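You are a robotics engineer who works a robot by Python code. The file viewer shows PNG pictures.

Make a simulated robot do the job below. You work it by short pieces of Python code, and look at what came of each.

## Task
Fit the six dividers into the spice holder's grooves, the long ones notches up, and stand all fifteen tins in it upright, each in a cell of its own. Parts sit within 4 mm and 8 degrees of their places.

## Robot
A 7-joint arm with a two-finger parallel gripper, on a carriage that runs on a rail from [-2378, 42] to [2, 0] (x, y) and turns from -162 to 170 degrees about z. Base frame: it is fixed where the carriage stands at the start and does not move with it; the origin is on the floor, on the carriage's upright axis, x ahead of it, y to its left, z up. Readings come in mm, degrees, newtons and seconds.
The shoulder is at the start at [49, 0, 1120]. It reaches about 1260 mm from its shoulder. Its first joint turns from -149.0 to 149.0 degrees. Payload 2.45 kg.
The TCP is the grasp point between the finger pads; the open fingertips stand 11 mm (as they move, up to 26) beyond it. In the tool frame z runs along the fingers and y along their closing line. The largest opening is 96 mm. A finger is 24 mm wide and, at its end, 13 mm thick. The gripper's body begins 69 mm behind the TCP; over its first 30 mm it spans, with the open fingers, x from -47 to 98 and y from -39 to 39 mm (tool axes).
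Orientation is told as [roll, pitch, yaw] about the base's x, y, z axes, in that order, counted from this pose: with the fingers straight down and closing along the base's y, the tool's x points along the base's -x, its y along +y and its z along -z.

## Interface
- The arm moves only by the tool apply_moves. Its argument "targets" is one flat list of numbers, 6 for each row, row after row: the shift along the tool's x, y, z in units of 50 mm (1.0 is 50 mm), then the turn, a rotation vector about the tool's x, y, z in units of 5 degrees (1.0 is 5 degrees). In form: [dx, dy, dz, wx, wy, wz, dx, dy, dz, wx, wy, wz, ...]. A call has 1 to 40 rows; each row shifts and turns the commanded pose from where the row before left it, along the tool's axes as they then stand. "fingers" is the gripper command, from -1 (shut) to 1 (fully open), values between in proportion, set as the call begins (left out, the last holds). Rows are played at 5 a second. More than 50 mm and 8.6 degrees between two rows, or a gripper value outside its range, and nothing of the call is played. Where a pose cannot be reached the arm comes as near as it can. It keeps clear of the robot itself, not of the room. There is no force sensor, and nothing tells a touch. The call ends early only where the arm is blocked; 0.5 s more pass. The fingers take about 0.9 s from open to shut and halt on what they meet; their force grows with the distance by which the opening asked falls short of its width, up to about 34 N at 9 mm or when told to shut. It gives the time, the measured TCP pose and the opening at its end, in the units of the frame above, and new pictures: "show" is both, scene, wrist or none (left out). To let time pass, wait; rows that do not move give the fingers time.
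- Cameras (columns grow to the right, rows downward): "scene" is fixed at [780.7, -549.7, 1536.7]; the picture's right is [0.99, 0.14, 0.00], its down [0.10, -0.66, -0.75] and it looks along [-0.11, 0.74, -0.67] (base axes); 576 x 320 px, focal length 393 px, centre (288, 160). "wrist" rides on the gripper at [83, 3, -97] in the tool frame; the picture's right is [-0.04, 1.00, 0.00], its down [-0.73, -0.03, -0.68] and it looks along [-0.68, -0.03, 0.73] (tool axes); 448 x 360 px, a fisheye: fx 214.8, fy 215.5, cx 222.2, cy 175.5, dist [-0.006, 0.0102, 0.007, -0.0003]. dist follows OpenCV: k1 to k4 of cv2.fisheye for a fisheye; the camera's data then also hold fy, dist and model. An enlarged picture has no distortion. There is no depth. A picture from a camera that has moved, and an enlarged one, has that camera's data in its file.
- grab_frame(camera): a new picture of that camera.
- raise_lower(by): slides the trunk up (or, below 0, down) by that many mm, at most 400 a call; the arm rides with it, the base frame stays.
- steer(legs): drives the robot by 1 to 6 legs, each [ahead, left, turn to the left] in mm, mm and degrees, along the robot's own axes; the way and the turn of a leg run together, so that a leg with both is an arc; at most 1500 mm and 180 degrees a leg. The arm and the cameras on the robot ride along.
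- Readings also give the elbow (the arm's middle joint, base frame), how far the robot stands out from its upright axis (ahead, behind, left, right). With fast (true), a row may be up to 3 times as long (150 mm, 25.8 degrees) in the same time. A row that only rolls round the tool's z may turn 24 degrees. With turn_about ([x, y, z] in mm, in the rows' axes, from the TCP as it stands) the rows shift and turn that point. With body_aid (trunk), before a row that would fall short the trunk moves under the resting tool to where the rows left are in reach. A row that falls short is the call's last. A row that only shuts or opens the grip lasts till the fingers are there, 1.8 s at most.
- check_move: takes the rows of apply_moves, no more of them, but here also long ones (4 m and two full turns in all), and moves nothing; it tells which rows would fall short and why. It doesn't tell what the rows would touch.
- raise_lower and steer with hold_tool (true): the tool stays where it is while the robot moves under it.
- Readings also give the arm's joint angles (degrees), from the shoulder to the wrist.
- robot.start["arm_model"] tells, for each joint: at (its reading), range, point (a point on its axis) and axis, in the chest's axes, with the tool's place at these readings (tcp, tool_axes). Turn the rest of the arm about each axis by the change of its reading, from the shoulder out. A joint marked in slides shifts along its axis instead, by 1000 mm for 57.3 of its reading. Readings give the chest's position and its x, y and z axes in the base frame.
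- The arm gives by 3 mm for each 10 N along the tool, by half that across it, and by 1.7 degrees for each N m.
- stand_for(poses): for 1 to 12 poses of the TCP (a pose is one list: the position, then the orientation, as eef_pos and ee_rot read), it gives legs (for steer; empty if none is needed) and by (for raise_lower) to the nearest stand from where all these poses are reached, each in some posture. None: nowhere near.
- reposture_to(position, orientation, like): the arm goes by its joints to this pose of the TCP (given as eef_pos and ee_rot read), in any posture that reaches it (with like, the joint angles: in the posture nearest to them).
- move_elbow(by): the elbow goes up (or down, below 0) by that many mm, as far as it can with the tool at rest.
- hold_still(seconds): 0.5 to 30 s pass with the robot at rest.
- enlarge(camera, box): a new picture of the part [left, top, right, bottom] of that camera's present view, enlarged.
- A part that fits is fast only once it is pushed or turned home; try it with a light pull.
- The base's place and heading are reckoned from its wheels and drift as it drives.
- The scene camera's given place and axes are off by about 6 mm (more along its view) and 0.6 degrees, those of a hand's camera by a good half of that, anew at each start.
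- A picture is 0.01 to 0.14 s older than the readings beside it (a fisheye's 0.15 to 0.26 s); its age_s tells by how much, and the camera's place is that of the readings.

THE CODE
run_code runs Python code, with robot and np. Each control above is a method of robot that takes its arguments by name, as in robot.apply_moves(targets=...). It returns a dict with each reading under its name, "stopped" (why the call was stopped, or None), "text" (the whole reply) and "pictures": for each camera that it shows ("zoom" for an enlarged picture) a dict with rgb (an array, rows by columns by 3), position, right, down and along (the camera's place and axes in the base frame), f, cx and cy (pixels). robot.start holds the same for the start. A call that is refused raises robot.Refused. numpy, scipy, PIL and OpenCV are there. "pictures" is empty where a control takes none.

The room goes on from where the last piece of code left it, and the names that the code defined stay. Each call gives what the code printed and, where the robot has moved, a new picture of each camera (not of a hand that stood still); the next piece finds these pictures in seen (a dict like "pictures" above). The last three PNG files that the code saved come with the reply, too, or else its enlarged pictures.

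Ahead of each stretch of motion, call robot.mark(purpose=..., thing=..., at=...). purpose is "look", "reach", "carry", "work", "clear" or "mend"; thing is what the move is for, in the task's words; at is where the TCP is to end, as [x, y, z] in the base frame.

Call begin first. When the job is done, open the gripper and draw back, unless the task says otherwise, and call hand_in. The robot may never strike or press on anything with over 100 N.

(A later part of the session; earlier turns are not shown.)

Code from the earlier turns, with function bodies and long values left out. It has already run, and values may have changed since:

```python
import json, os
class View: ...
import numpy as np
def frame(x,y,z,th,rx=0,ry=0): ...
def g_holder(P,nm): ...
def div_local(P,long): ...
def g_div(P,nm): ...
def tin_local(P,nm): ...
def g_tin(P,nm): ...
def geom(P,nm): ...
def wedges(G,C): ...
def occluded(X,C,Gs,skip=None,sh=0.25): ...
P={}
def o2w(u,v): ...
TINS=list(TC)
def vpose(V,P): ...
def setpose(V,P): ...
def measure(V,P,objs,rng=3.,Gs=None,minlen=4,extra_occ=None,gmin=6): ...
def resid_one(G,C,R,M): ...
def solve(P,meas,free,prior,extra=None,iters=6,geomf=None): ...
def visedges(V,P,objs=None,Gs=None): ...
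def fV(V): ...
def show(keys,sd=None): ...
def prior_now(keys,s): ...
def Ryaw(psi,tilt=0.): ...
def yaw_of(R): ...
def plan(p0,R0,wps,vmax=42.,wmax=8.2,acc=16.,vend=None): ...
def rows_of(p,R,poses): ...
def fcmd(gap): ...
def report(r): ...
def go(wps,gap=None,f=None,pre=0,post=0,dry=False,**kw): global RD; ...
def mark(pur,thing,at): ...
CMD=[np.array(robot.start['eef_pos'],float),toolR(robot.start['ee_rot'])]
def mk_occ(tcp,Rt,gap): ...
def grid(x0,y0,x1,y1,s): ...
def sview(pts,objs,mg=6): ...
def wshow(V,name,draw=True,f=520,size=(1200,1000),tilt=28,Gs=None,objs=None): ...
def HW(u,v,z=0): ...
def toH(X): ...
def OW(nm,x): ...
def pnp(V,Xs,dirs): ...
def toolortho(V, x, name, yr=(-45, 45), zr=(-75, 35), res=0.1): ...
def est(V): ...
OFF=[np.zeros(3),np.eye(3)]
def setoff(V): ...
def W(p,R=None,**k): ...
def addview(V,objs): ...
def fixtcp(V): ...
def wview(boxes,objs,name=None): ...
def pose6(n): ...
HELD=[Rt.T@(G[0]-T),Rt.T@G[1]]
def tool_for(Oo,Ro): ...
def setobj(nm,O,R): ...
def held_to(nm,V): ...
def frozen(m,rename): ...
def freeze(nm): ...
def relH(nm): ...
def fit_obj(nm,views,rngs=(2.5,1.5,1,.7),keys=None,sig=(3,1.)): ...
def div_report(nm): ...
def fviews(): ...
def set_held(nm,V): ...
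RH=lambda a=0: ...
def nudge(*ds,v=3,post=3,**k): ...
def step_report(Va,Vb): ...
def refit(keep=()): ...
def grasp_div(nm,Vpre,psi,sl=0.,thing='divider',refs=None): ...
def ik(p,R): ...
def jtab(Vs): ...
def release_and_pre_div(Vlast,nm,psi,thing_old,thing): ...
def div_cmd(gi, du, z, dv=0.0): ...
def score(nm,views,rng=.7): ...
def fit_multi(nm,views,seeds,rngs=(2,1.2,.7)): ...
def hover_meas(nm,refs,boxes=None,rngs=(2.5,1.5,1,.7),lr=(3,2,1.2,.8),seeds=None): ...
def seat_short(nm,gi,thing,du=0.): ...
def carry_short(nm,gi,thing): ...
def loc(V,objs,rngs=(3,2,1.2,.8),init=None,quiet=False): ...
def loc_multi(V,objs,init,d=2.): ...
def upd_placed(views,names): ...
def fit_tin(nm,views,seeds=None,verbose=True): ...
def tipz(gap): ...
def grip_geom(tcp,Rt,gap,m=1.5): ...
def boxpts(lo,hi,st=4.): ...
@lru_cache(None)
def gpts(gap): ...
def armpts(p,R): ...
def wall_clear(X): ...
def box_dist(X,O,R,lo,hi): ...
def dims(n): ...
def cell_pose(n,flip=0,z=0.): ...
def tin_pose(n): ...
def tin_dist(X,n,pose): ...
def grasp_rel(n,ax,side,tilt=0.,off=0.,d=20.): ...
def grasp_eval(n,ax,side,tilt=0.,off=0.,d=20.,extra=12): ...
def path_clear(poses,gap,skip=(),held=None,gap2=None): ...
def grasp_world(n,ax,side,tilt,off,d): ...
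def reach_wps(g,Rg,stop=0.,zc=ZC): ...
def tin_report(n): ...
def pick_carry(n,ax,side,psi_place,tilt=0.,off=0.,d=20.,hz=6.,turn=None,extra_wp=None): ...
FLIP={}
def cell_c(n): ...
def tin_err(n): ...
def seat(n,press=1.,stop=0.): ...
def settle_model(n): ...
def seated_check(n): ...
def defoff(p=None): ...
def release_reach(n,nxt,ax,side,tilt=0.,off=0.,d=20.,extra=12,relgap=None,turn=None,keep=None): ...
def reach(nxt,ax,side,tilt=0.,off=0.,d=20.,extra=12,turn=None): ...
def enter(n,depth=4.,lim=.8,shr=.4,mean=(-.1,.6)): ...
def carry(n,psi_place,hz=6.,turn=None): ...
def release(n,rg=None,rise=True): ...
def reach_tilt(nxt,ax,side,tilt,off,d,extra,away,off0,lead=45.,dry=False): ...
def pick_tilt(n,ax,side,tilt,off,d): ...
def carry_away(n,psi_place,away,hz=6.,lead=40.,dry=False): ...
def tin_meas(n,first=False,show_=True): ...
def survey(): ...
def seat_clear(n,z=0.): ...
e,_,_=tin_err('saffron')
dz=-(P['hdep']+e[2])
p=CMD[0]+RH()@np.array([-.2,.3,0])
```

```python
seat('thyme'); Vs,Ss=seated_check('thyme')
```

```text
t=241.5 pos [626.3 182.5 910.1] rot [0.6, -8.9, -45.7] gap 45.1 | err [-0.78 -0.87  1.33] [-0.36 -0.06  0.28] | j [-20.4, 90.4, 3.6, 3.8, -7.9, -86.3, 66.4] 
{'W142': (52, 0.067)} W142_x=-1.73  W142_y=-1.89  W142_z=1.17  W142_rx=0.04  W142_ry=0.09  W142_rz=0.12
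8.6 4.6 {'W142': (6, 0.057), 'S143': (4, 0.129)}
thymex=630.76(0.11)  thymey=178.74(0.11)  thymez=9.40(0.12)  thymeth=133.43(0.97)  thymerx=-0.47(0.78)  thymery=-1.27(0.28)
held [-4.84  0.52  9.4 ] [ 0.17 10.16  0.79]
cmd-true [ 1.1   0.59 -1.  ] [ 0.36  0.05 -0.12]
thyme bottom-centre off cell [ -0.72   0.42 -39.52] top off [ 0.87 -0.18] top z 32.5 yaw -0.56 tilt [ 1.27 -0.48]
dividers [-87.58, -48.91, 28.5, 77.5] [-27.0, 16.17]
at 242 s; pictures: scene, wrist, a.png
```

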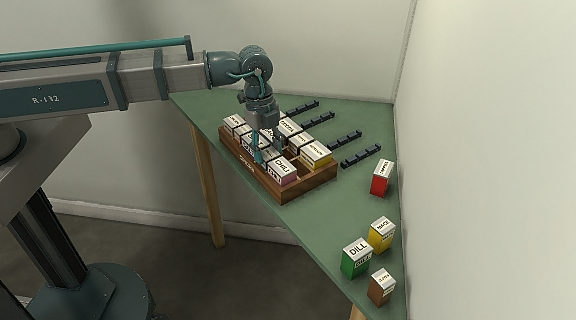

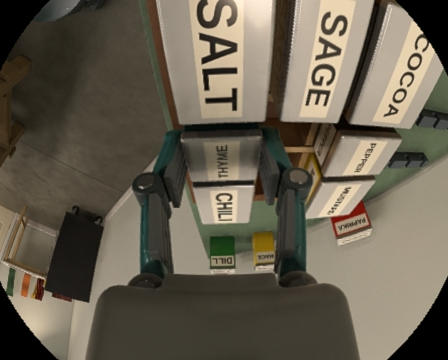

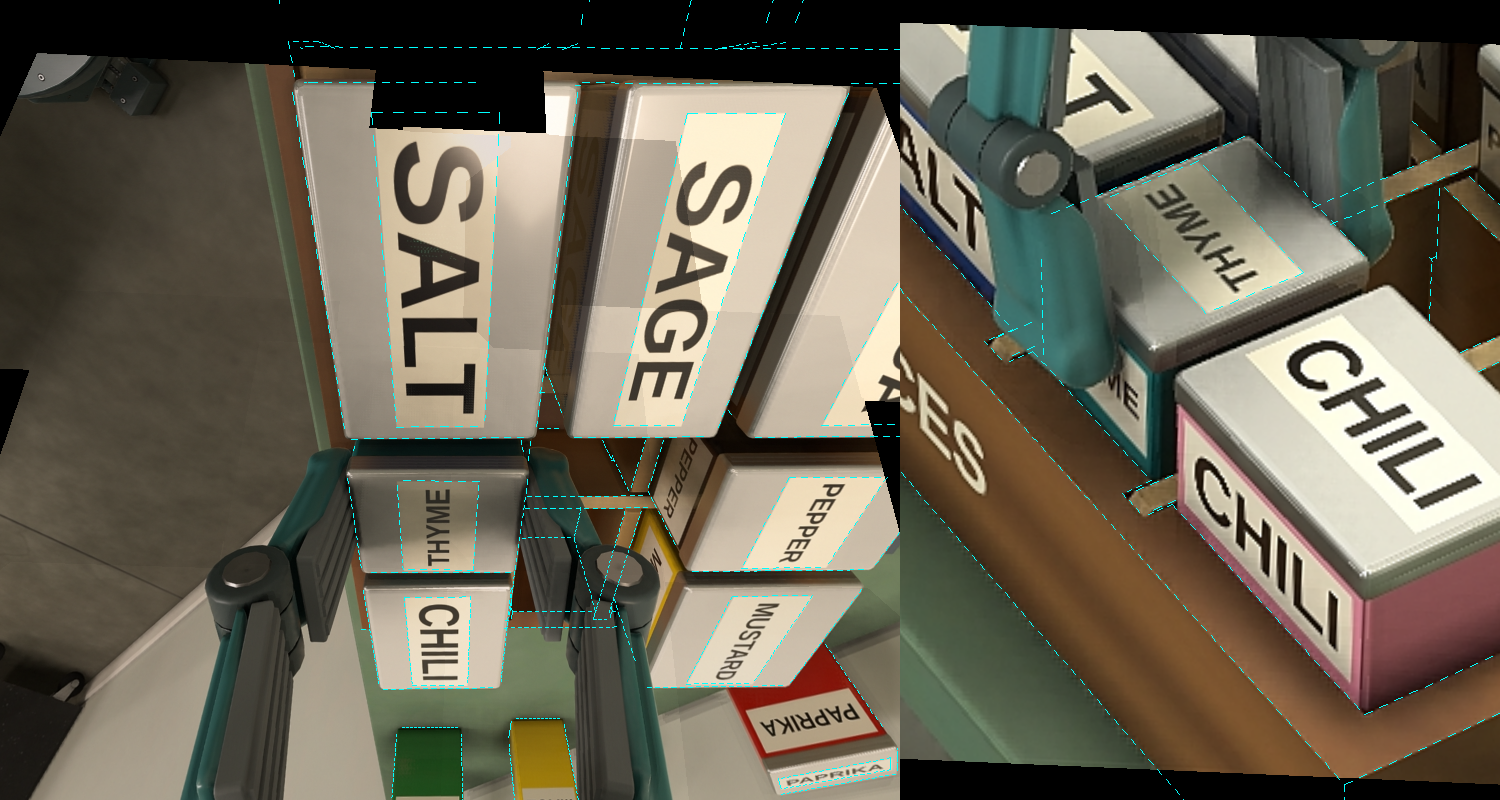

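```python
for off in (0,2,4):
  for tilt in (-8,-10,-12):
    r=grasp_eval('paprika','a',0,tilt,off,17,12); print(off,tilt,round(r['wall'],1),round(r['psi'],1),sorted([(round(v,1),k) for k,v in r['nb'].items()])[:2],np.round(r['j'],0) if r['j'] is not None else None)
print(dims('paprika'),tin_pose('paprika')[0])
# seat clearance for that grasp
n='paprika'; H0=[HELD[0].copy(),HELD[1].copy()]
g,Rg,w=grasp_world(n,'a',0,-10,2,17); O,Rn=tin_pose(n); HELD[0]=Rg.T@(O-g); HELD[1]=Rg.T@Rn
for flip in (0,1):
    p,R=tool_for(*cell_pose(n,flip,0)); 
    for gap in (60,72):
        X=p+gpts(gap)@R.T; O_,RR=frame(P['hx'],P['hy'],P['hz'],P['hth'])
        print(flip,round(yaw_of(R)),gap,sorted([(round(tin_dist(X,m,tin_pose(m)),1),m) for m in TINS if m!=n])[:3],'rim',round(box_dist(X,O_,RR,(-155,-89,-50),(155,89,0)),1))
HELD[0],HELD[1]=H0
```

```text
0 -8 15.7 -18.5 [(70.4, 'mustard'), (95.1, 'pepper')] [-13.  90. 853.  -4. -83.  32.]
0 -10 19.2 -18.5 [(65.8, 'mustard'), (89.6, 'pepper')] [-13.  89. 846.  -5. -81.  32.]
0 -12 22.7 -18.5 [(61.2, 'mustard'), (84.1, 'pepper')] [-13.  89. 839.  -6. -79.  32.]
2 -8 17.6 -18.5 [(70.3, 'mustard'), (93.8, 'pepper')] [-13.  90. 851.  -4. -83.  32.]
2 -10 21.1 -18.5 [(65.8, 'mustard'), (88.3, 'pepper')] [-13.  89. 844.  -5. -81.  32.]
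2 -12 24.7 -18.5 [(61.2, 'mustard'), (82.8, 'pepper')] [-13.  89. 837.  -6. -79.  33.]
4 -8 19.5 -18.5 [(70.3, 'mustard'), (92.5, 'pepper')] [-13.  90. 850.  -4. -83.  32.]
4 -10 23.0 -18.5 [(65.8, 'mustard'), (86.9, 'pepper')] [-13.  89. 843.  -5. -81.  32.]
4 -12 26.6 -18.5 [(61.2, 'mustard'), (81.4, 'pepper')] [-13.  89. 836.  -6. -79.  33.]
(60.1, 35.1) [913.05 177.79 891.84]
0 44 60 [(8.2, 'thyme'), (8.3, 'chili'), (14.9, 'pepper')] rim 12.9
0 44 72 [(8.1, 'thyme'), (10.1, 'chili'), (15.4, 'pepper')] rim 15.7
1 -136 60 [(7.4, 'pepper'), (9.0, 'mustard'), (15.7, 'thyme')] rim 12.9
1 -136 72 [(7.4, 'pepper'), (11.0, 'mustard'), (16.1, 'thyme')] rim 15.7
at 242 s; pictures: none, as the robot has not moved
```

```python
T=CMD[0]-OFF[0]; X=T+gpts(72)@CMD[1].T
cl=sorted([(round(tin_dist(X,m,tin_pose(m)),1),m) for m in TINS if m!='thyme'])[:2]; print(cl); assert cl[0][0]>4
o0=OFF[0].copy(); o1=OFF[1].copy()
reach_tilt('paprika','a',0,-10,2,17,12,(-1,0,0),(-1,1.5,0),dry=True)
OFF[0]=o0; OFF[1]=o1
```

```text
[(12.0, 'sage'), (17.0, 'salt')]
clearances: wall 31.8 holder 20.2 j7 66 tin (12.8, 'thyme') 12 rows
pre [896.78 181.57 930.94] joints [-13.33  91.71 834.88  -5.3  -83.23  32.11]
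12 rows
every row is in reach
at 242 s; pictures: scene, wrist
```

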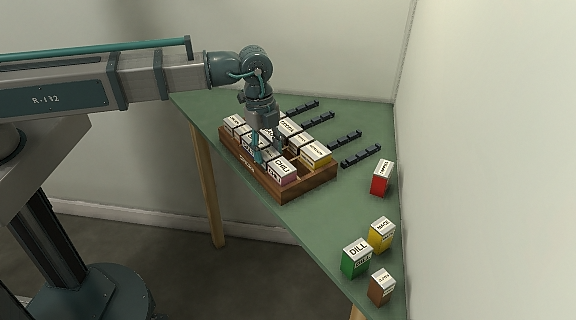

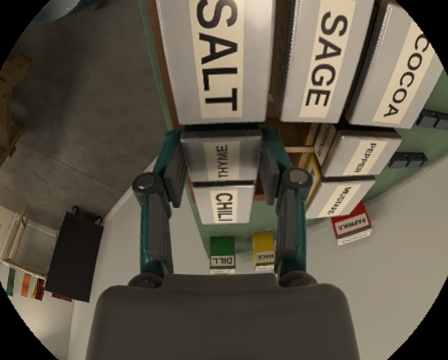

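```python
release('thyme',rg=72,rise=False)
V,m=reach_tilt('paprika','a',0,-10,2,17,12,(-1,0,0),(-1,1.5,0))
fit_tin('paprika',[V],seeds=[(0,0,0),(0,0,3),(0,0,-3),(1.5,0,0),(-1.5,0,0),(0,1.5,0),(0,-1.5,0)])
_=wshow(V,'a.png',size=(1000,850),f=450)
```

```text
release clearance [(12.0, 'sage'), (17.0, 'salt')]
t=242.3 pos [626.9 182.5 908.5] rot [0.8, -8.6, -45.9] gap 72.1 | err [-0.18 -0.87 -0.27] [-0.01  0.    0.11] | j [-20.2, 90.3, 3.6, 3.8, -7.4, -86.1, 66.2] 
clearances: wall 31.8 holder 20.2 j7 66 tin (12.8, 'thyme') 12 rows
pre [896.78 181.57 930.94] joints [-13.33  91.71 834.88  -5.3  -83.23  32.11]
t=245.4 pos [894.8 182.9 930.1] rot [-0.2, -9.9, -18.7] gap 72.1 | err [-0.98 -0.17 -0.84] [-0.15  0.16 -0.29] | j [-13.6, 91.6, 10.7, 10.8, -5.5, -83.3, 32.5] 
21.3 21.3 21.3 21.1 21.3 {'W144': (29, 0.136)} W144_x=0.70  W144_y=-1.45  W144_z=-0.71  W144_rx=0.00  W144_ry=-0.03  W144_rz=-0.06
cmd-true [0.44 0.42 0.9 ] [ 0.08 -0.08  0.31]
paprika 11.8 [np.float64(-0.02), np.float64(-0.02), np.float64(-0.21)] [np.float64(913.03), np.float64(177.77), np.float64(-108.76)]
at 245 s; pictures: scene, wrist, a.png
```

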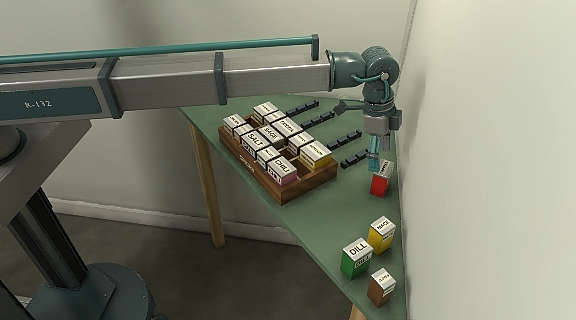

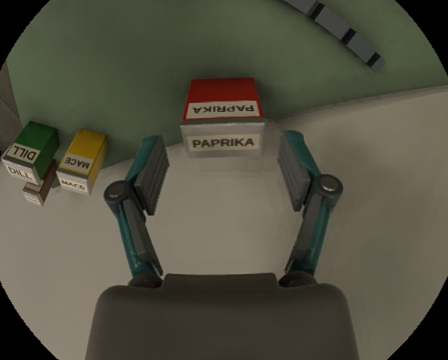

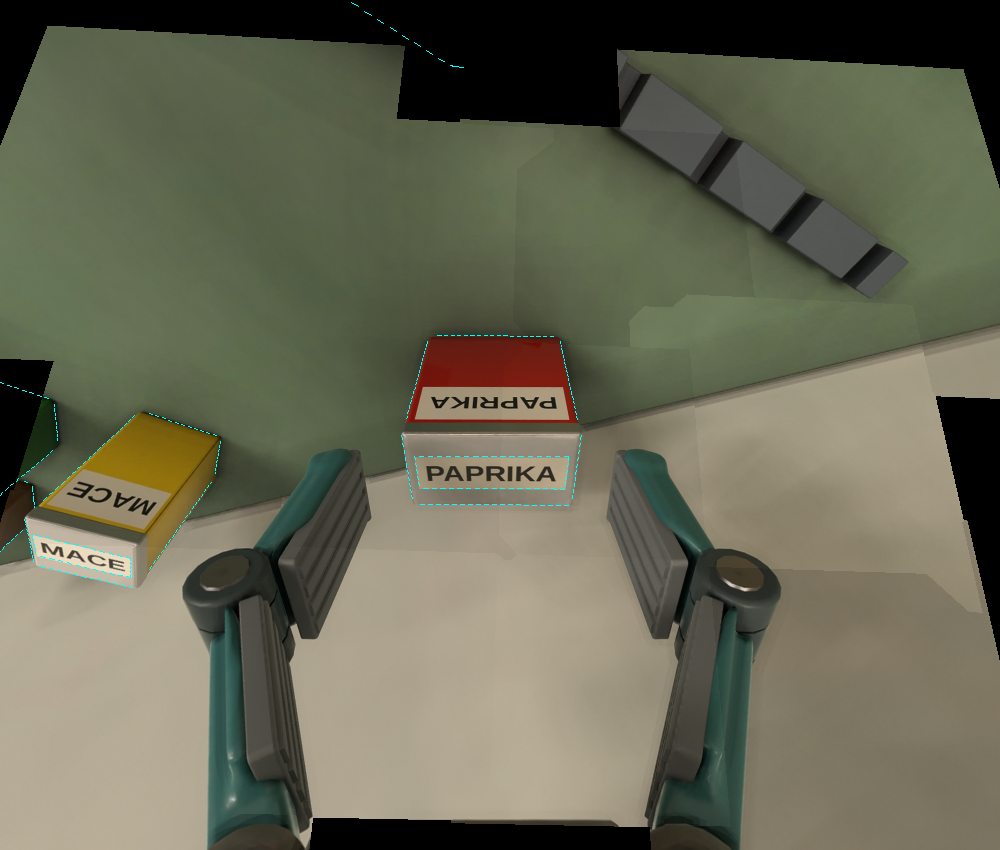

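```python
pick_tilt('paprika','a',0,-10,2,17)
Vh,Sh,mh=carry_away('paprika',44,(-1,0,0)); seat_clear('paprika'); print(tin_err('paprika'))
```

```text
clearances: wall 21.3 holder 97.7 j7 32 tin (5.8, 'paprika') 5 rows
t=246.9 pos [906.7 179.9 897.9] rot [-0.2, -9.9, -18.7] gap 72.1 | err [-1.1  -0.21 -0.45] [-0.24  0.24 -0.29] | j [-13.1, 89.4, 11.0, 11.1, -5.4, -81.0, 32.3] 
t=247.9 pos [906.8 179.8 898. ] rot [-0.2, -10.1, -18.4] gap 59.8 | err [-1.   -0.31 -0.35] [-0.3   0.05  0.01] | j [-13.1, 89.4, 11.0, 11.1, -5.4, -81.0, 32.0] 
clearances: wall 21.5 holder 58.9 j7 32 tin (8.4, 'mustard') 16 rows
t=251.8 pos [702.  167.3 953.6] rot [-0.2, -10.0, 43.9] gap 59.8 | err [0.02 0.68 1.13] [-0.14 -0.14 -0.23] | j [-12.7, 94.1, 5.2, 5.3, 5.0, -85.5, -31.3] 
59.5 59.5 59.5 59.5 59.5 {'W145': (71, 0.083)} W145_x=-0.32  W145_y=-1.14  W145_z=-0.07  W145_rx=-0.02  W145_ry=0.11  W145_rz=0.00
16.1 16.1 16.1 10.4 10.2 16.1 16.1 {'W145': (12, 0.033), 'S146': (7, 0.217)}
paprikax=706.32(0.13)  paprikay=169.71(0.13)  paprikaz=56.30(0.11)  paprikath=-46.22(0.34)  paprikarx=-0.24(0.21)  paprikary=-0.15(0.18)
held [-4.67  0.32  6.01] [-0.07 10.18  0.2 ]
cmd-true [-0.49  1.03 -0.79] [0.21 0.11 0.12]
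paprika bottom-centre off cell [ 1.5  -0.45  7.37] top off [ 1.32 -0.14] top z 79.4 yaw -0.21 tilt [-0.15  0.24]
at z 0.0 [(8.3, 'thyme'), (8.7, 'chili'), (14.7, 'pepper')] rim 12.3
(array([ 1.5 , -0.45,  7.37]), np.float64(-0.21271102322862134), array([-0.15,  0.24]))
at 252 s; pictures: scene, wrist, a.png
```

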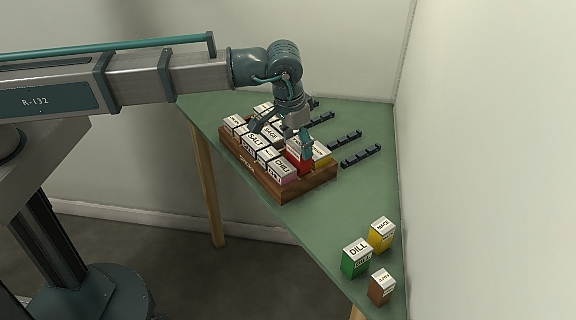

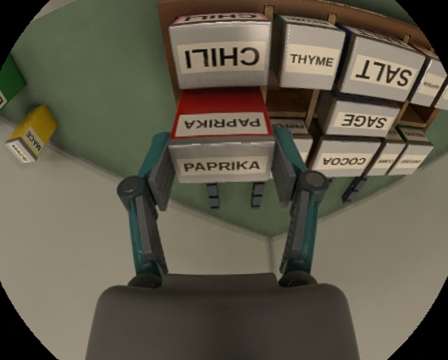

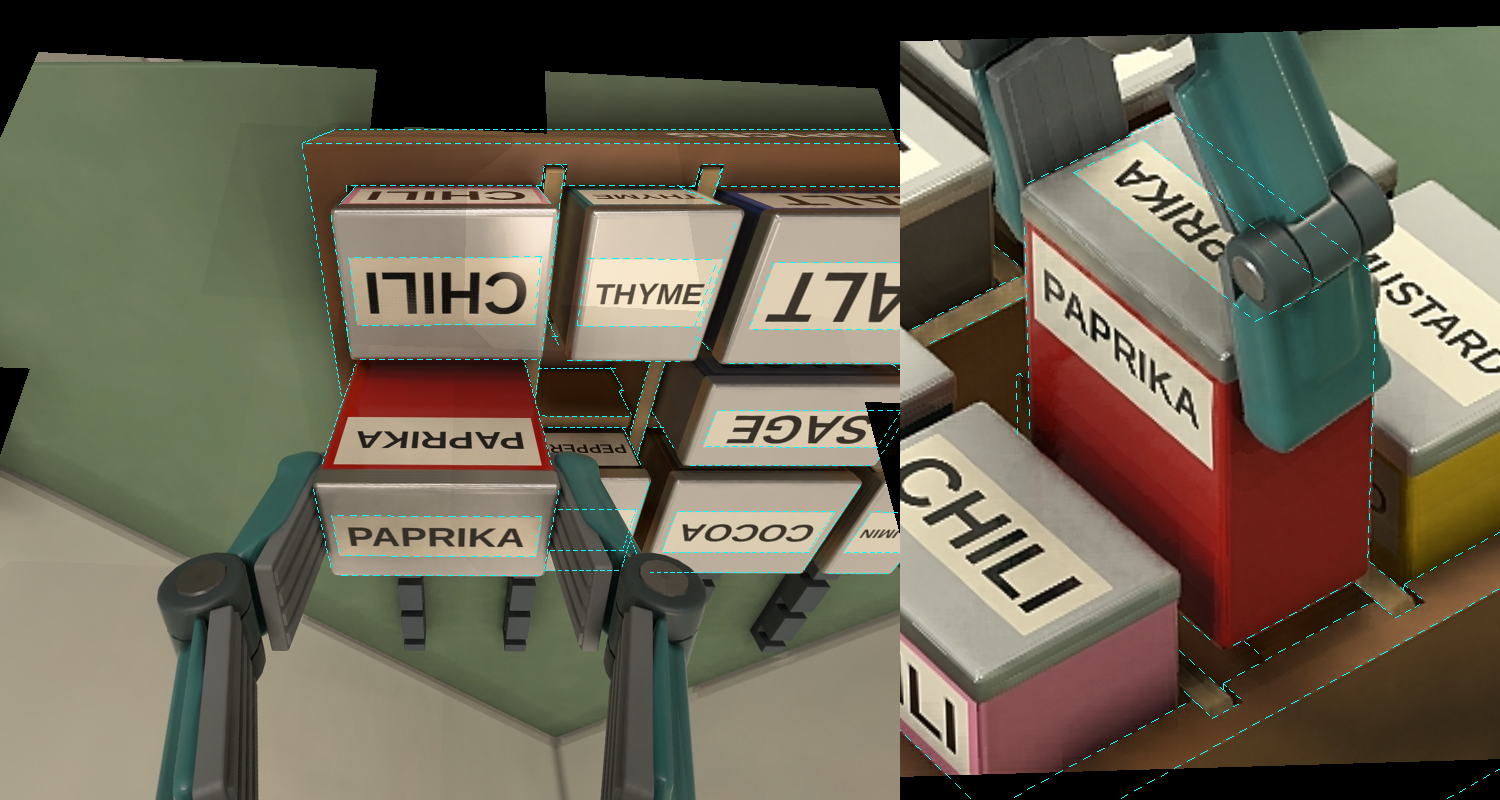

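```python
Vh,Sh,mh=enter('paprika',mean=(-.1,.6)); print(tin_err('paprika'))
```

```text
t=253.3 pos [699.9 166.8 940.8] rot [-0.2, -10.0, 43.9] gap 59.8 | err [-1.51 -1.04 -0.3 ] [-0.14 -0.14 -0.23] | j [-12.8, 93.0, 5.1, 5.2, 4.9, -84.4, -31.3] 
{'W147': (65, 0.088)} W147_x=-0.11  W147_y=-3.18  W147_z=-0.42  W147_rx=-0.13  W147_ry=0.05  W147_rz=0.09
12.2 13.4 {'W147': (11, 0.045), 'S148': (4, 0.124)}
paprikax=704.42(0.14)  paprikay=170.53(0.14)  paprikaz=43.72(0.13)  paprikath=-46.35(0.50)  paprikarx=-0.35(0.26)  paprikary=0.05(0.37)
held [-4.52  0.39  5.82] [-0.28 10.26  0.3 ]
cmd-true [0.67 1.36 0.58] [0.25 0.12 0.17]
paprika bottom-centre off cell [-0.65 -1.38 -5.21] top off [-0.59 -0.95] top z 66.8 yaw -0.35 tilt [0.05 0.35]
(array([-0.65, -1.38, -5.21]), np.float64(-0.3463626782569946), array([0.05, 0.35]))
at 253 s; pictures: scene, wrist, a.png
```

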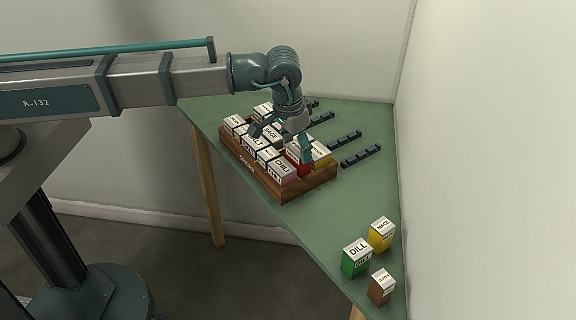

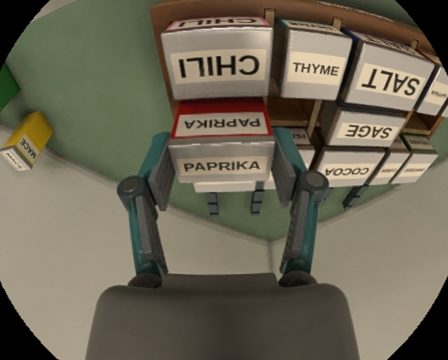

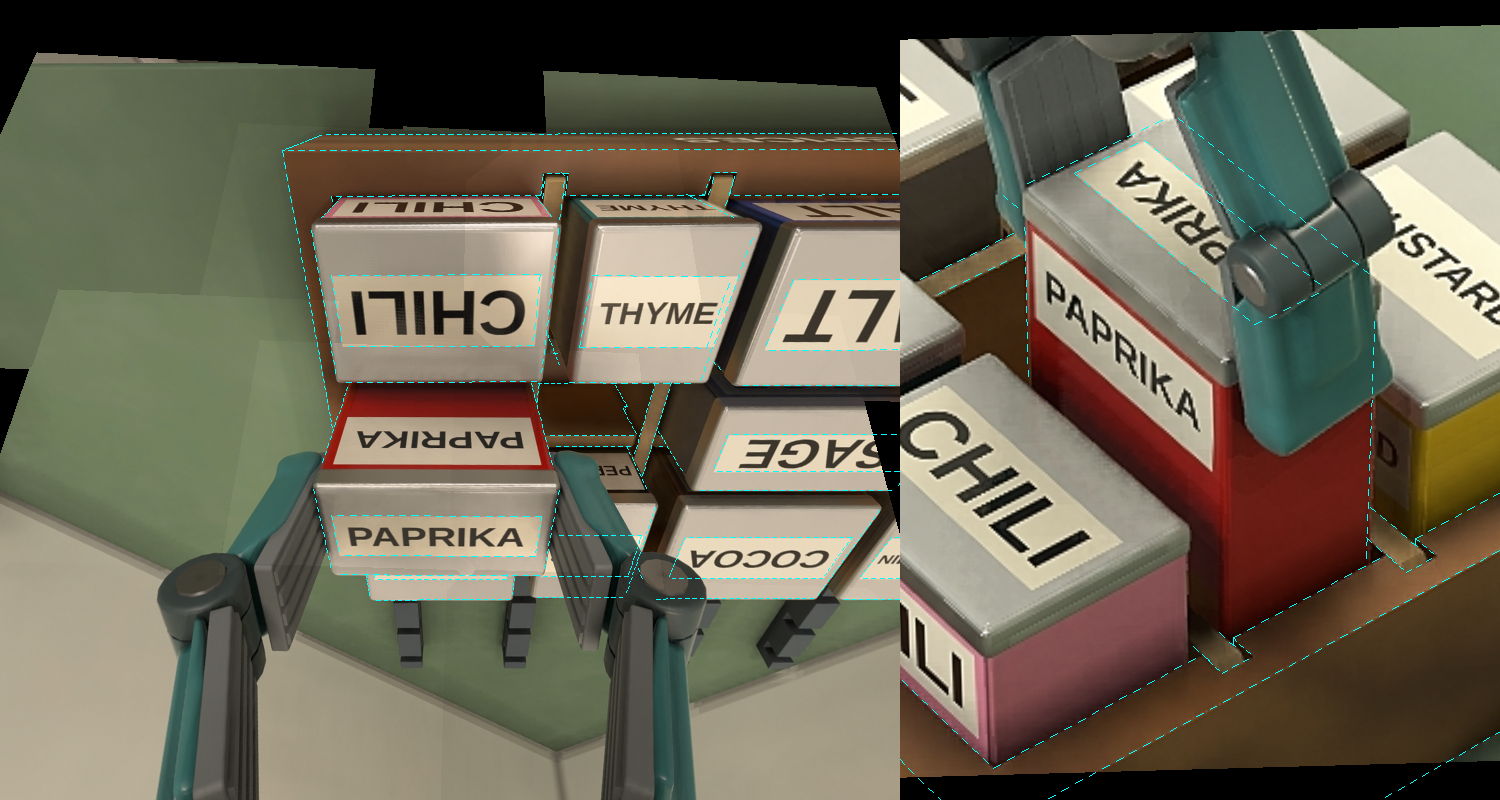

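```python
seat('paprika'); Vs,Ss=seated_check('paprika')
for n,ax,side in [('dill','a',0),('mace','b',1),('mace','a',0),('cloves','a',0),('cloves','b',1)]:
    r=grasp_eval(n,ax,side,0,0,18 if n=='dill' else 9,12); print(n,ax,side,round(r['wall'],1),round(r['psi'],1),sorted([(round(v,1),k) for k,v in r['nb'].items()])[:2],np.round(r['j'],0))
```

```text
t=254.8 pos [701.4 166.  906.4] rot [-0.1, -10.0, 43.9] gap 59.8 | err [-0.9  -2.09  1.14] [-0.07 -0.07 -0.21] | j [-12.7, 89.9, 5.1, 5.2, 5.1, -81.3, -31.6] 
{'W149': (52, 0.076)} W149_x=-0.25  W149_y=-1.41  W149_z=-0.12  W149_rx=-0.02  W149_ry=0.03  W149_rz=0.02
9.5 9.5 {'W149': (8, 0.025), 'S150': (2, 0.115)}
paprikax=705.19(0.22)  paprikay=169.54(0.19)  paprikaz=9.39(0.21)  paprikath=-46.97(0.72)  paprikarx=-0.50(0.32)  paprikary=-0.48(0.58)
held [-4.31  0.4   5.54] [ 0.35 10.46  0.85]
cmd-true [ 0.58  2.43 -0.69] [0.18 0.11 0.19]
paprika bottom-centre off cell [  1.26  -1.7  -39.54] top off [ 0.66 -1.07] top z 32.5 yaw -0.96 tilt [-0.48  0.5 ]
dividers [-87.58, -48.91, 28.58, 77.5] [-27.0, 16.22]
dill a 0 60.7 -46.4 [(19.1, 'mace'), (45.1, 'cloves')] [  5.  90. 808.  -0. -90.  41.]
mace b 1 11.0 44.3 [(46.0, 'dill'), (71.3, 'cloves')] [  0.  90. 855.  -0. -90. -44.]
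mace a 0 11.0 -45.7 [(19.1, 'dill'), (68.7, 'cloves')] [  0.  90. 855.  -0. -90.  46.]
cloves a 0 12.1 -48.2 [(44.8, 'dill'), (69.5, 'mace')] [  9.  90. 862.  -0. -90.  40.]
cloves b 1 11.6 41.8 [(20.8, 'dill'), (66.2, 'mace')] [  9.  90. 862.   0. -90. -50.]
at 255 s; pictures: scene, wrist, a.png
```

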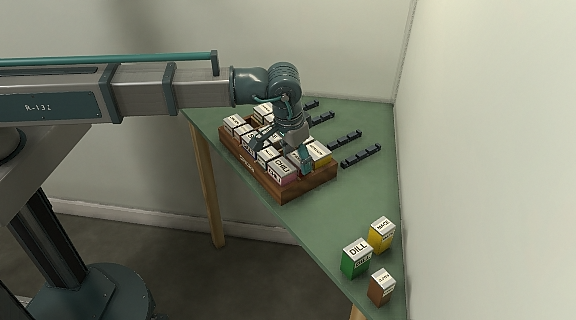

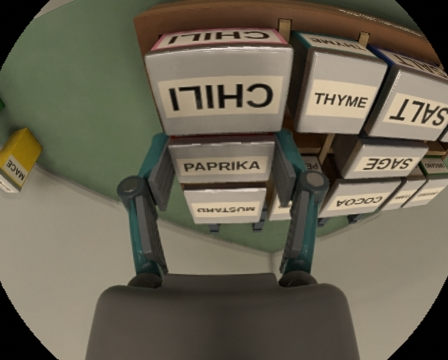

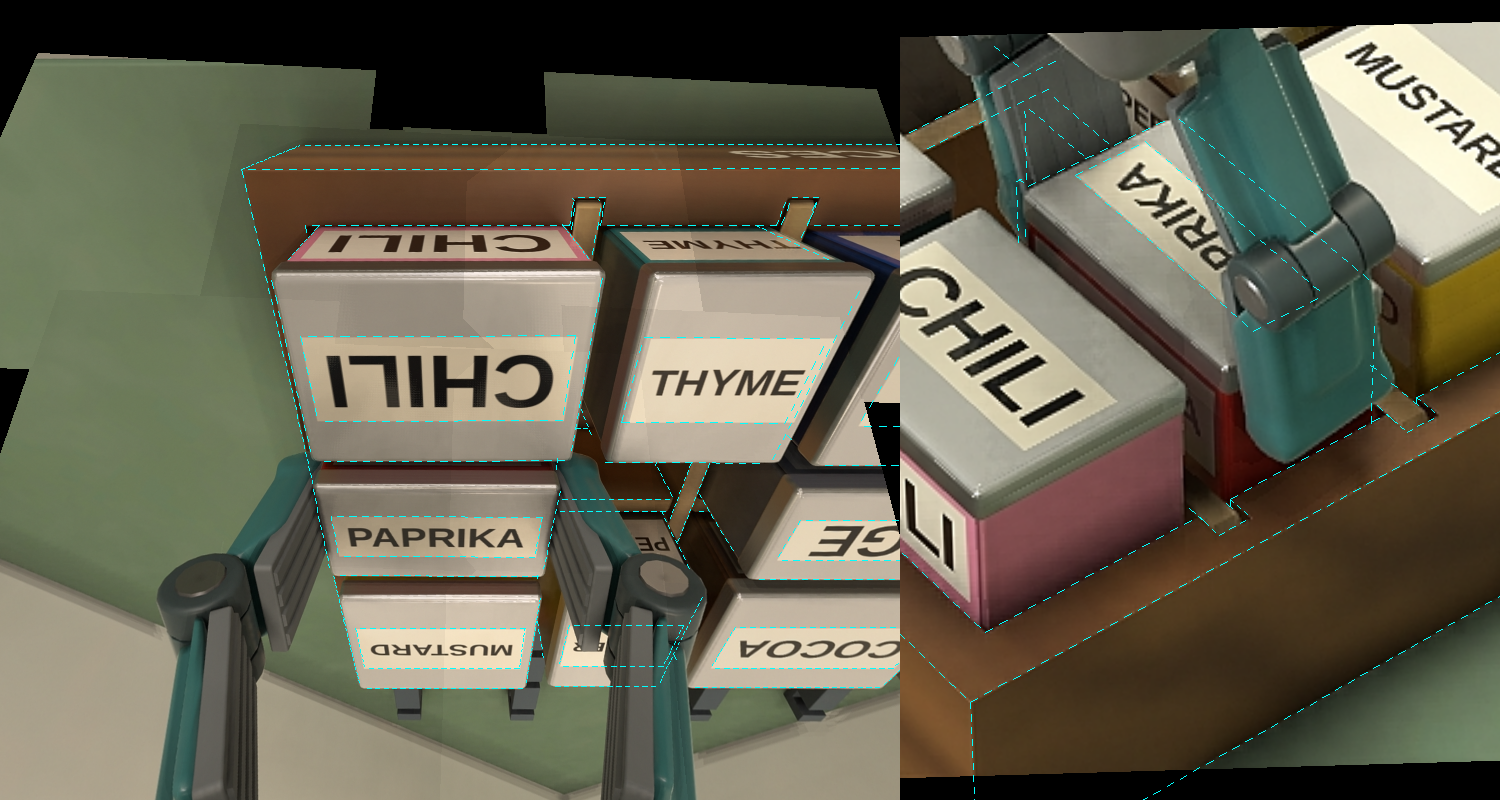

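```python
V,m=release_reach('paprika','dill','a',0,d=18,extra=20)
```

```text
release clearance [(7.8, 'thyme'), (8.9, 'chili')]
t=255.6 pos [701.6 166.2 905. ] rot [-0.1, -10.0, 43.9] gap 70.0 | err [-0.7  -1.89 -0.26] [-0.07 -0.07 -0.21] | j [-12.7, 89.9, 5.1, 5.2, 5.1, -81.2, -31.6] 
clearances: wall 59.1 holder 16.6 j7 41 tin (3.2, 'paprika') 16 rows
t=259.5 pos [852.4 -65.7 927.8] rot [-0.3, -0.2, -46.3] gap 70.0 | err [-0.41  0.3  -0.59] [-0.35  0.08  0.03] | j [4.6, 91.7, 9.8, 10.0, -0.3, -91.6, 41.7] 
31.2 8.8 31.2 18.9 14.2 {'W151': (37, 0.106)} W151_x=-1.43  W151_y=-1.40  W151_z=-0.13  W151_rx=0.04  W151_ry=0.01  W151_rz=-0.10
cmd-true [0.75 0.68 1.52] [0.26 0.06 0.02]
dill 13.9 [np.float64(-0.07), np.float64(-0.04), np.float64(-0.11)] [np.float64(853.54), np.float64(-68.69), np.float64(-136.53)]
at 260 s; pictures: scene, wrist, a.png
```

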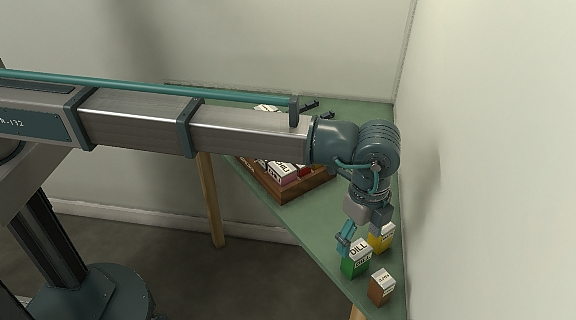

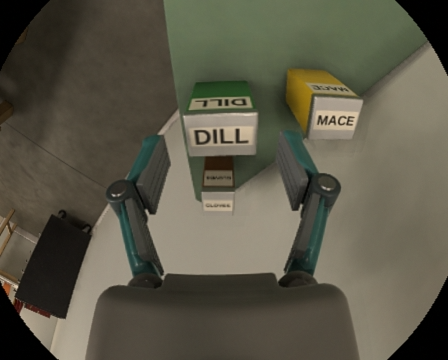

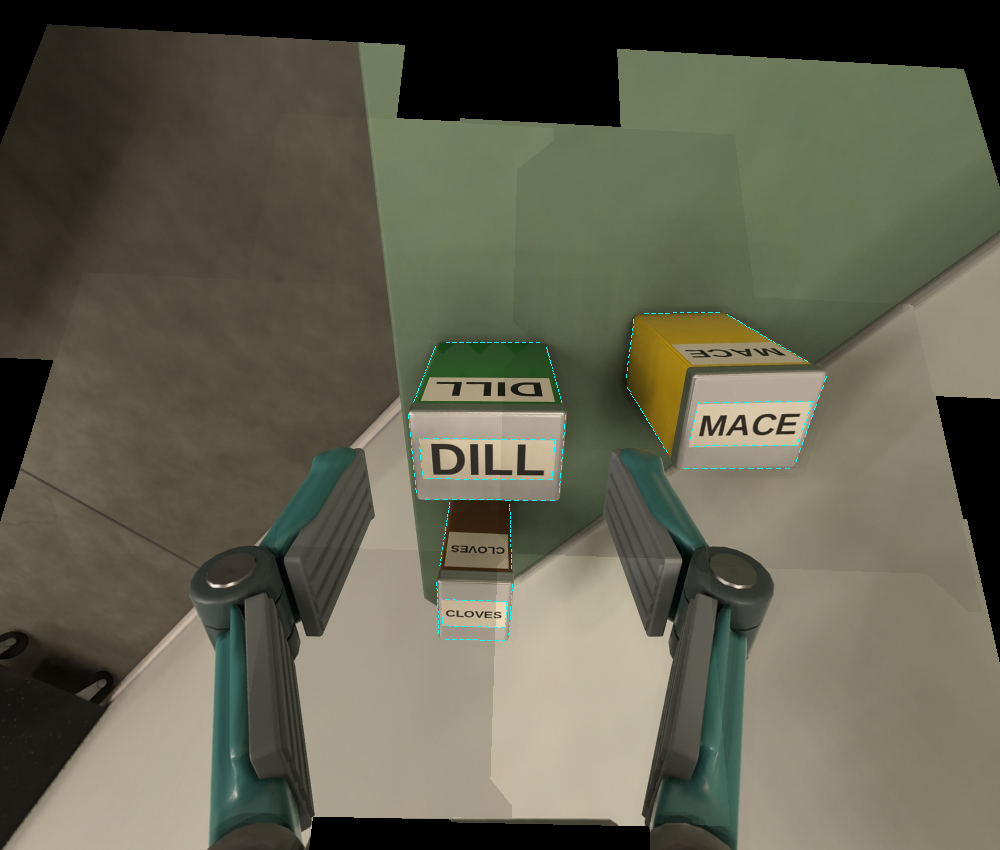

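```python
n='dill'; H0=[HELD[0].copy(),HELD[1].copy()]
g,Rg,w=grasp_world(n,'a',0,0,0,18); O,Rn=tin_pose(n); HELD[0]=Rg.T@(O-g); HELD[1]=Rg.T@Rn
ok=True
for flip in (0,1):
    p,R=tool_for(*cell_pose(n,flip,0))
    if abs(yaw_of(R)-44)>20: continue
    for gap in (50,61):
        X=p+gpts(gap)@R.T; O_,RR=frame(P['hx'],P['hy'],P['hz'],P['hth'])
        c=sorted([(round(tin_dist(X,m,tin_pose(m)),1),m) for m in TINS if m!=n])[:3]
        print(flip,round(yaw_of(R)),gap,c,'rim',round(box_dist(X,O_,RR,(-155,-89,-50),(155,89,0)),1)); ok&=c[0][0]>5
HELD[0],HELD[1]=H0
assert ok
Vh,Sh,mh=pick_carry('dill','a',0,44,d=18); seat_clear('dill'); print(tin_err('dill'))
```

```text
0 44 50 [(12.9, 'saffron'), (13.2, 'ginger'), (13.6, 'cumin')] rim 14.0
0 44 61 [(12.8, 'saffron'), (13.6, 'cumin'), (14.2, 'ginger')] rim 15.9
clearances: wall 59.1 holder 169.7 j7 42 tin (15.1, 'mace') 3 rows
t=260.6 pos [852.8 -68.1 898.1] rot [0.0, 0.2, -46.3] gap 70.0 | err [-1.49 -0.09 -1.9 ] [-0.12  0.07  0.21] | j [4.9, 89.6, 9.9, 10.0, 0.2, -89.7, 41.3] 
t=261.7 pos [852.8 -68.  898.2] rot [0.1, 0.1, -46.7] gap 49.8 | err [-1.49  0.01 -1.8 ] [-0.12 -0.07 -0.19] | j [4.9, 89.6, 9.9, 10.0, 0.2, -89.6, 41.7] 
clearances: wall 60.4 holder 60.1 j7 42 tin (7.9, 'ginger') 20 rows
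t=266.4 pos [547.5 334.6 952.4] rot [0.0, -0.1, 43.8] gap 49.8 | err [-0.38 -0.59 -1.1 ] [ 0.07 -0.07 -0.29] | j [-33.9, 94.6, 4.0, 4.1, 0.0, -94.6, -10.0] 
65.8 65.8 65.8 65.7 65.8 {'W152': (75, 0.078)} W152_x=0.16  W152_y=-0.23  W152_z=0.41  W152_rx=0.05  W152_ry=-0.11  W152_rz=0.08
14.8 13.3 11.4 11.8 11.9 9.7 14.8 {'W152': (12, 0.036), 'S153': (5, 0.149)}
dillx=546.45(0.13)  dilly=334.66(0.12)  dillz=54.30(0.17)  dillth=-46.38(0.33)  dillrx=-0.36(0.23)  dillry=-0.35(0.18)
held [0.58 0.48 5.88] [0.35 0.49 0.22]
cmd-true [0.69 0.48 1.47] [-0.09  0.09  0.25]
dill bottom-centre off cell [ 0.27 -1.07  5.37] top off [-0.16 -0.62] top z 77.4 yaw -0.37 tilt [-0.35  0.36]
at z 0.0 [(12.8, 'cumin'), (13.3, 'oregano'), (13.6, 'saffron')] rim 12.9
(array([ 0.27, -1.07,  5.37]), np.float64(-0.37210490882695524), array([-0.35,  0.36]))
at 266 s; pictures: scene, wrist, a.png
```

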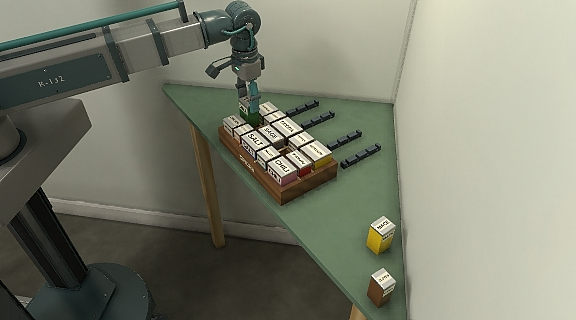

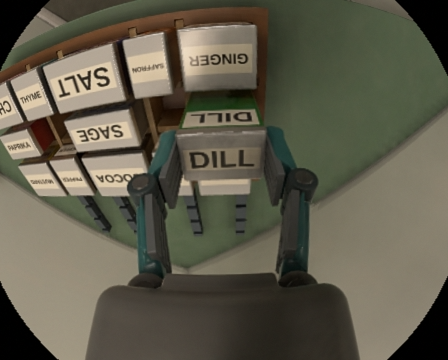

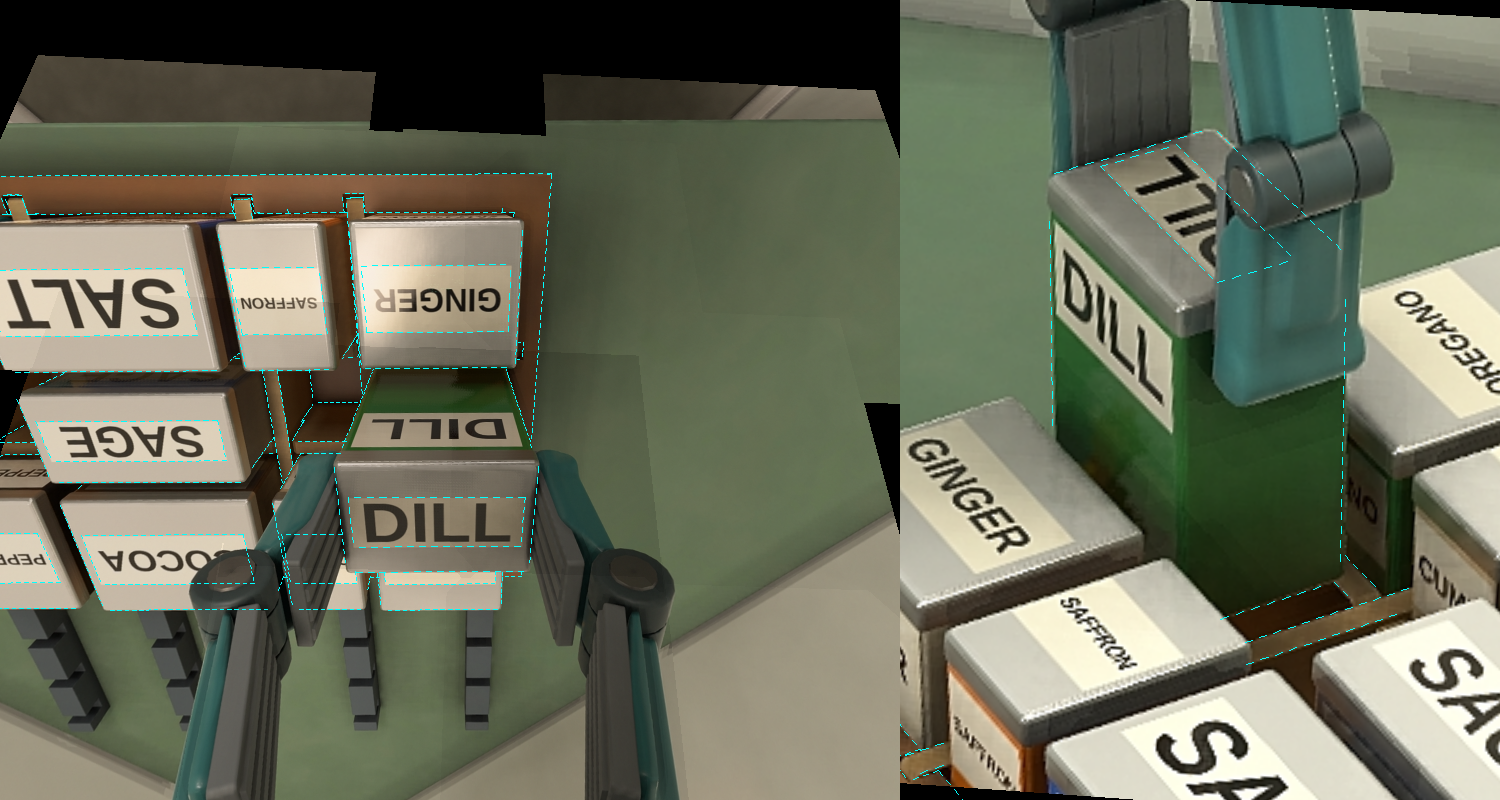

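```python
Vh,Sh,mh=enter('dill',mean=(.2,.6)); print(tin_err('dill'))
```

```text
t=267.7 pos [547.5 335.3 940.5] rot [0.0, -0.1, 43.8] gap 49.8 | err [-0.77 -0.87 -3.63] [ 0.07 -0.07 -0.29] | j [-33.9, 93.7, 4.0, 4.1, 0.0, -93.6, -10.0] 
{'W154': (73, 0.091)} W154_x=-1.16  W154_y=-0.26  W154_z=0.14  W154_rx=0.14  W154_ry=-0.03  W154_rz=0.04
14.3 11.4 {'W154': (13, 0.067), 'S155': (4, 0.069)}
dillx=546.44(0.14)  dilly=334.79(0.13)  dillz=44.38(0.20)  dillth=-46.07(0.37)  dillrx=-0.33(0.25)  dillry=-0.46(0.20)
held [0.66 0.57 5.74] [ 0.39  0.46 -0.14]
cmd-true [0.97 1.34 2.16] [-0.04  0.14  0.3 ]
dill bottom-centre off cell [ 0.31 -0.95 -4.55] top off [-0.26 -0.53] top z 67.4 yaw -0.06 tilt [-0.46  0.33]
(array([ 0.31, -0.95, -4.55]), np.float64(-0.06138187331985989), array([-0.46,  0.33]))
at 268 s; pictures: scene, wrist, a.png
```

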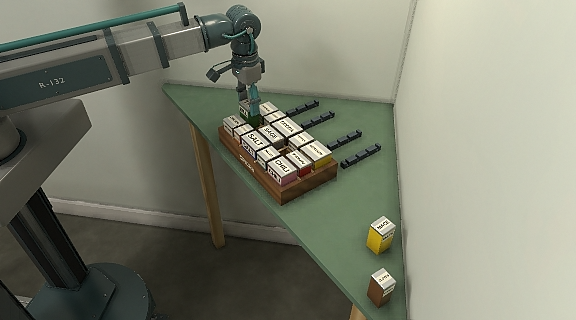

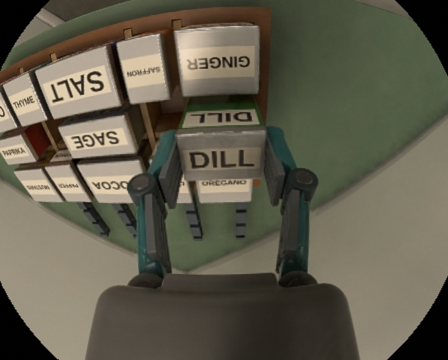

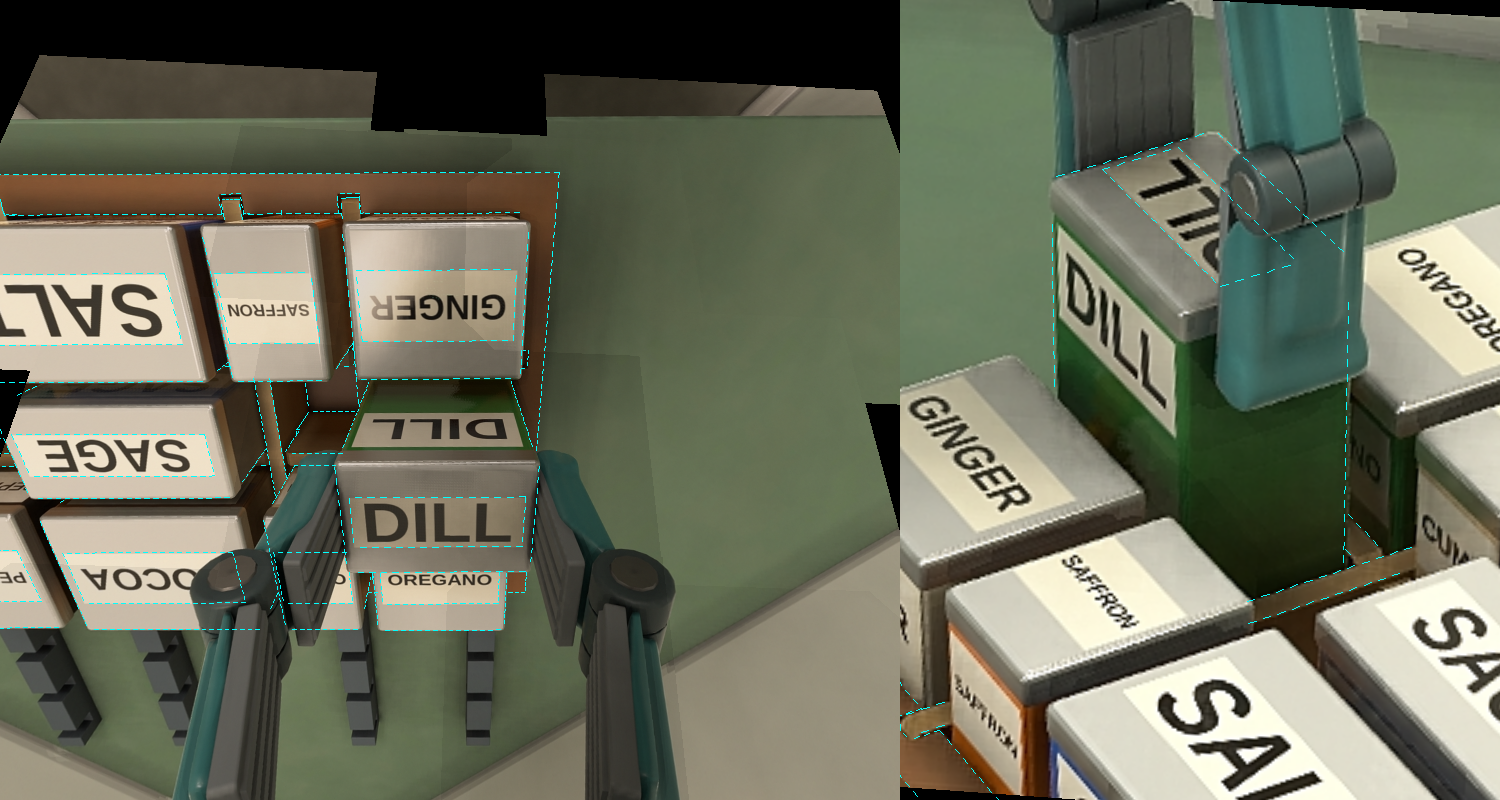

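```python
seat('dill',press=0.5); Vs,Ss=seated_check('dill')
print([ (g,round(float(tipz(g)),1)) for g in (0,10,20,30,35,40,45,50,55,60,70,96)])
```

```text
t=269.2 pos [548.9 333.9 907.7] rot [0.1, 0.0, 43.8] gap 49.8 | err [ 0.27 -2.65 -0.43] [ 0.07  0.07 -0.29] | j [-33.7, 90.3, 4.0, 4.1, 0.1, -90.4, -10.1] 
{'W156': (55, 0.09)} W156_x=-0.41  W156_y=-0.36  W156_z=0.06  W156_rx=-0.03  W156_ry=-0.02  W156_rz=0.16
10.2 7.2 {'W156': (8, 0.031), 'S157': (3, 0.14)}
dillx=547.18(0.18)  dilly=333.53(0.16)  dillz=9.82(0.26)  dillth=-45.79(0.59)  dillrx=-0.90(0.37)  dillry=0.34(0.65)
held [1.21 0.48 5.03] [-0.3   0.92 -0.39]
cmd-true [0.24 2.52 1.43] [-0.04 -0.01  0.27]
dill bottom-centre off cell [  0.73  -2.   -39.1 ] top off [ 1.16 -0.87] top z 32.9 yaw 0.22 tilt [0.34 0.9 ]
dividers [-87.34, -48.94, 28.6, 77.5] [-27.0, 16.27]
[(0, 25.2), (10, 26.1), (20, 26.5), (30, 26.4), (35, 26.1), (40, 25.8), (45, 25.3), (50, 24.7), (55, 23.9), (60, 23.0), (70, 20.7), (96, 10.7)]
at 269 s; pictures: scene, wrist, a.png
```

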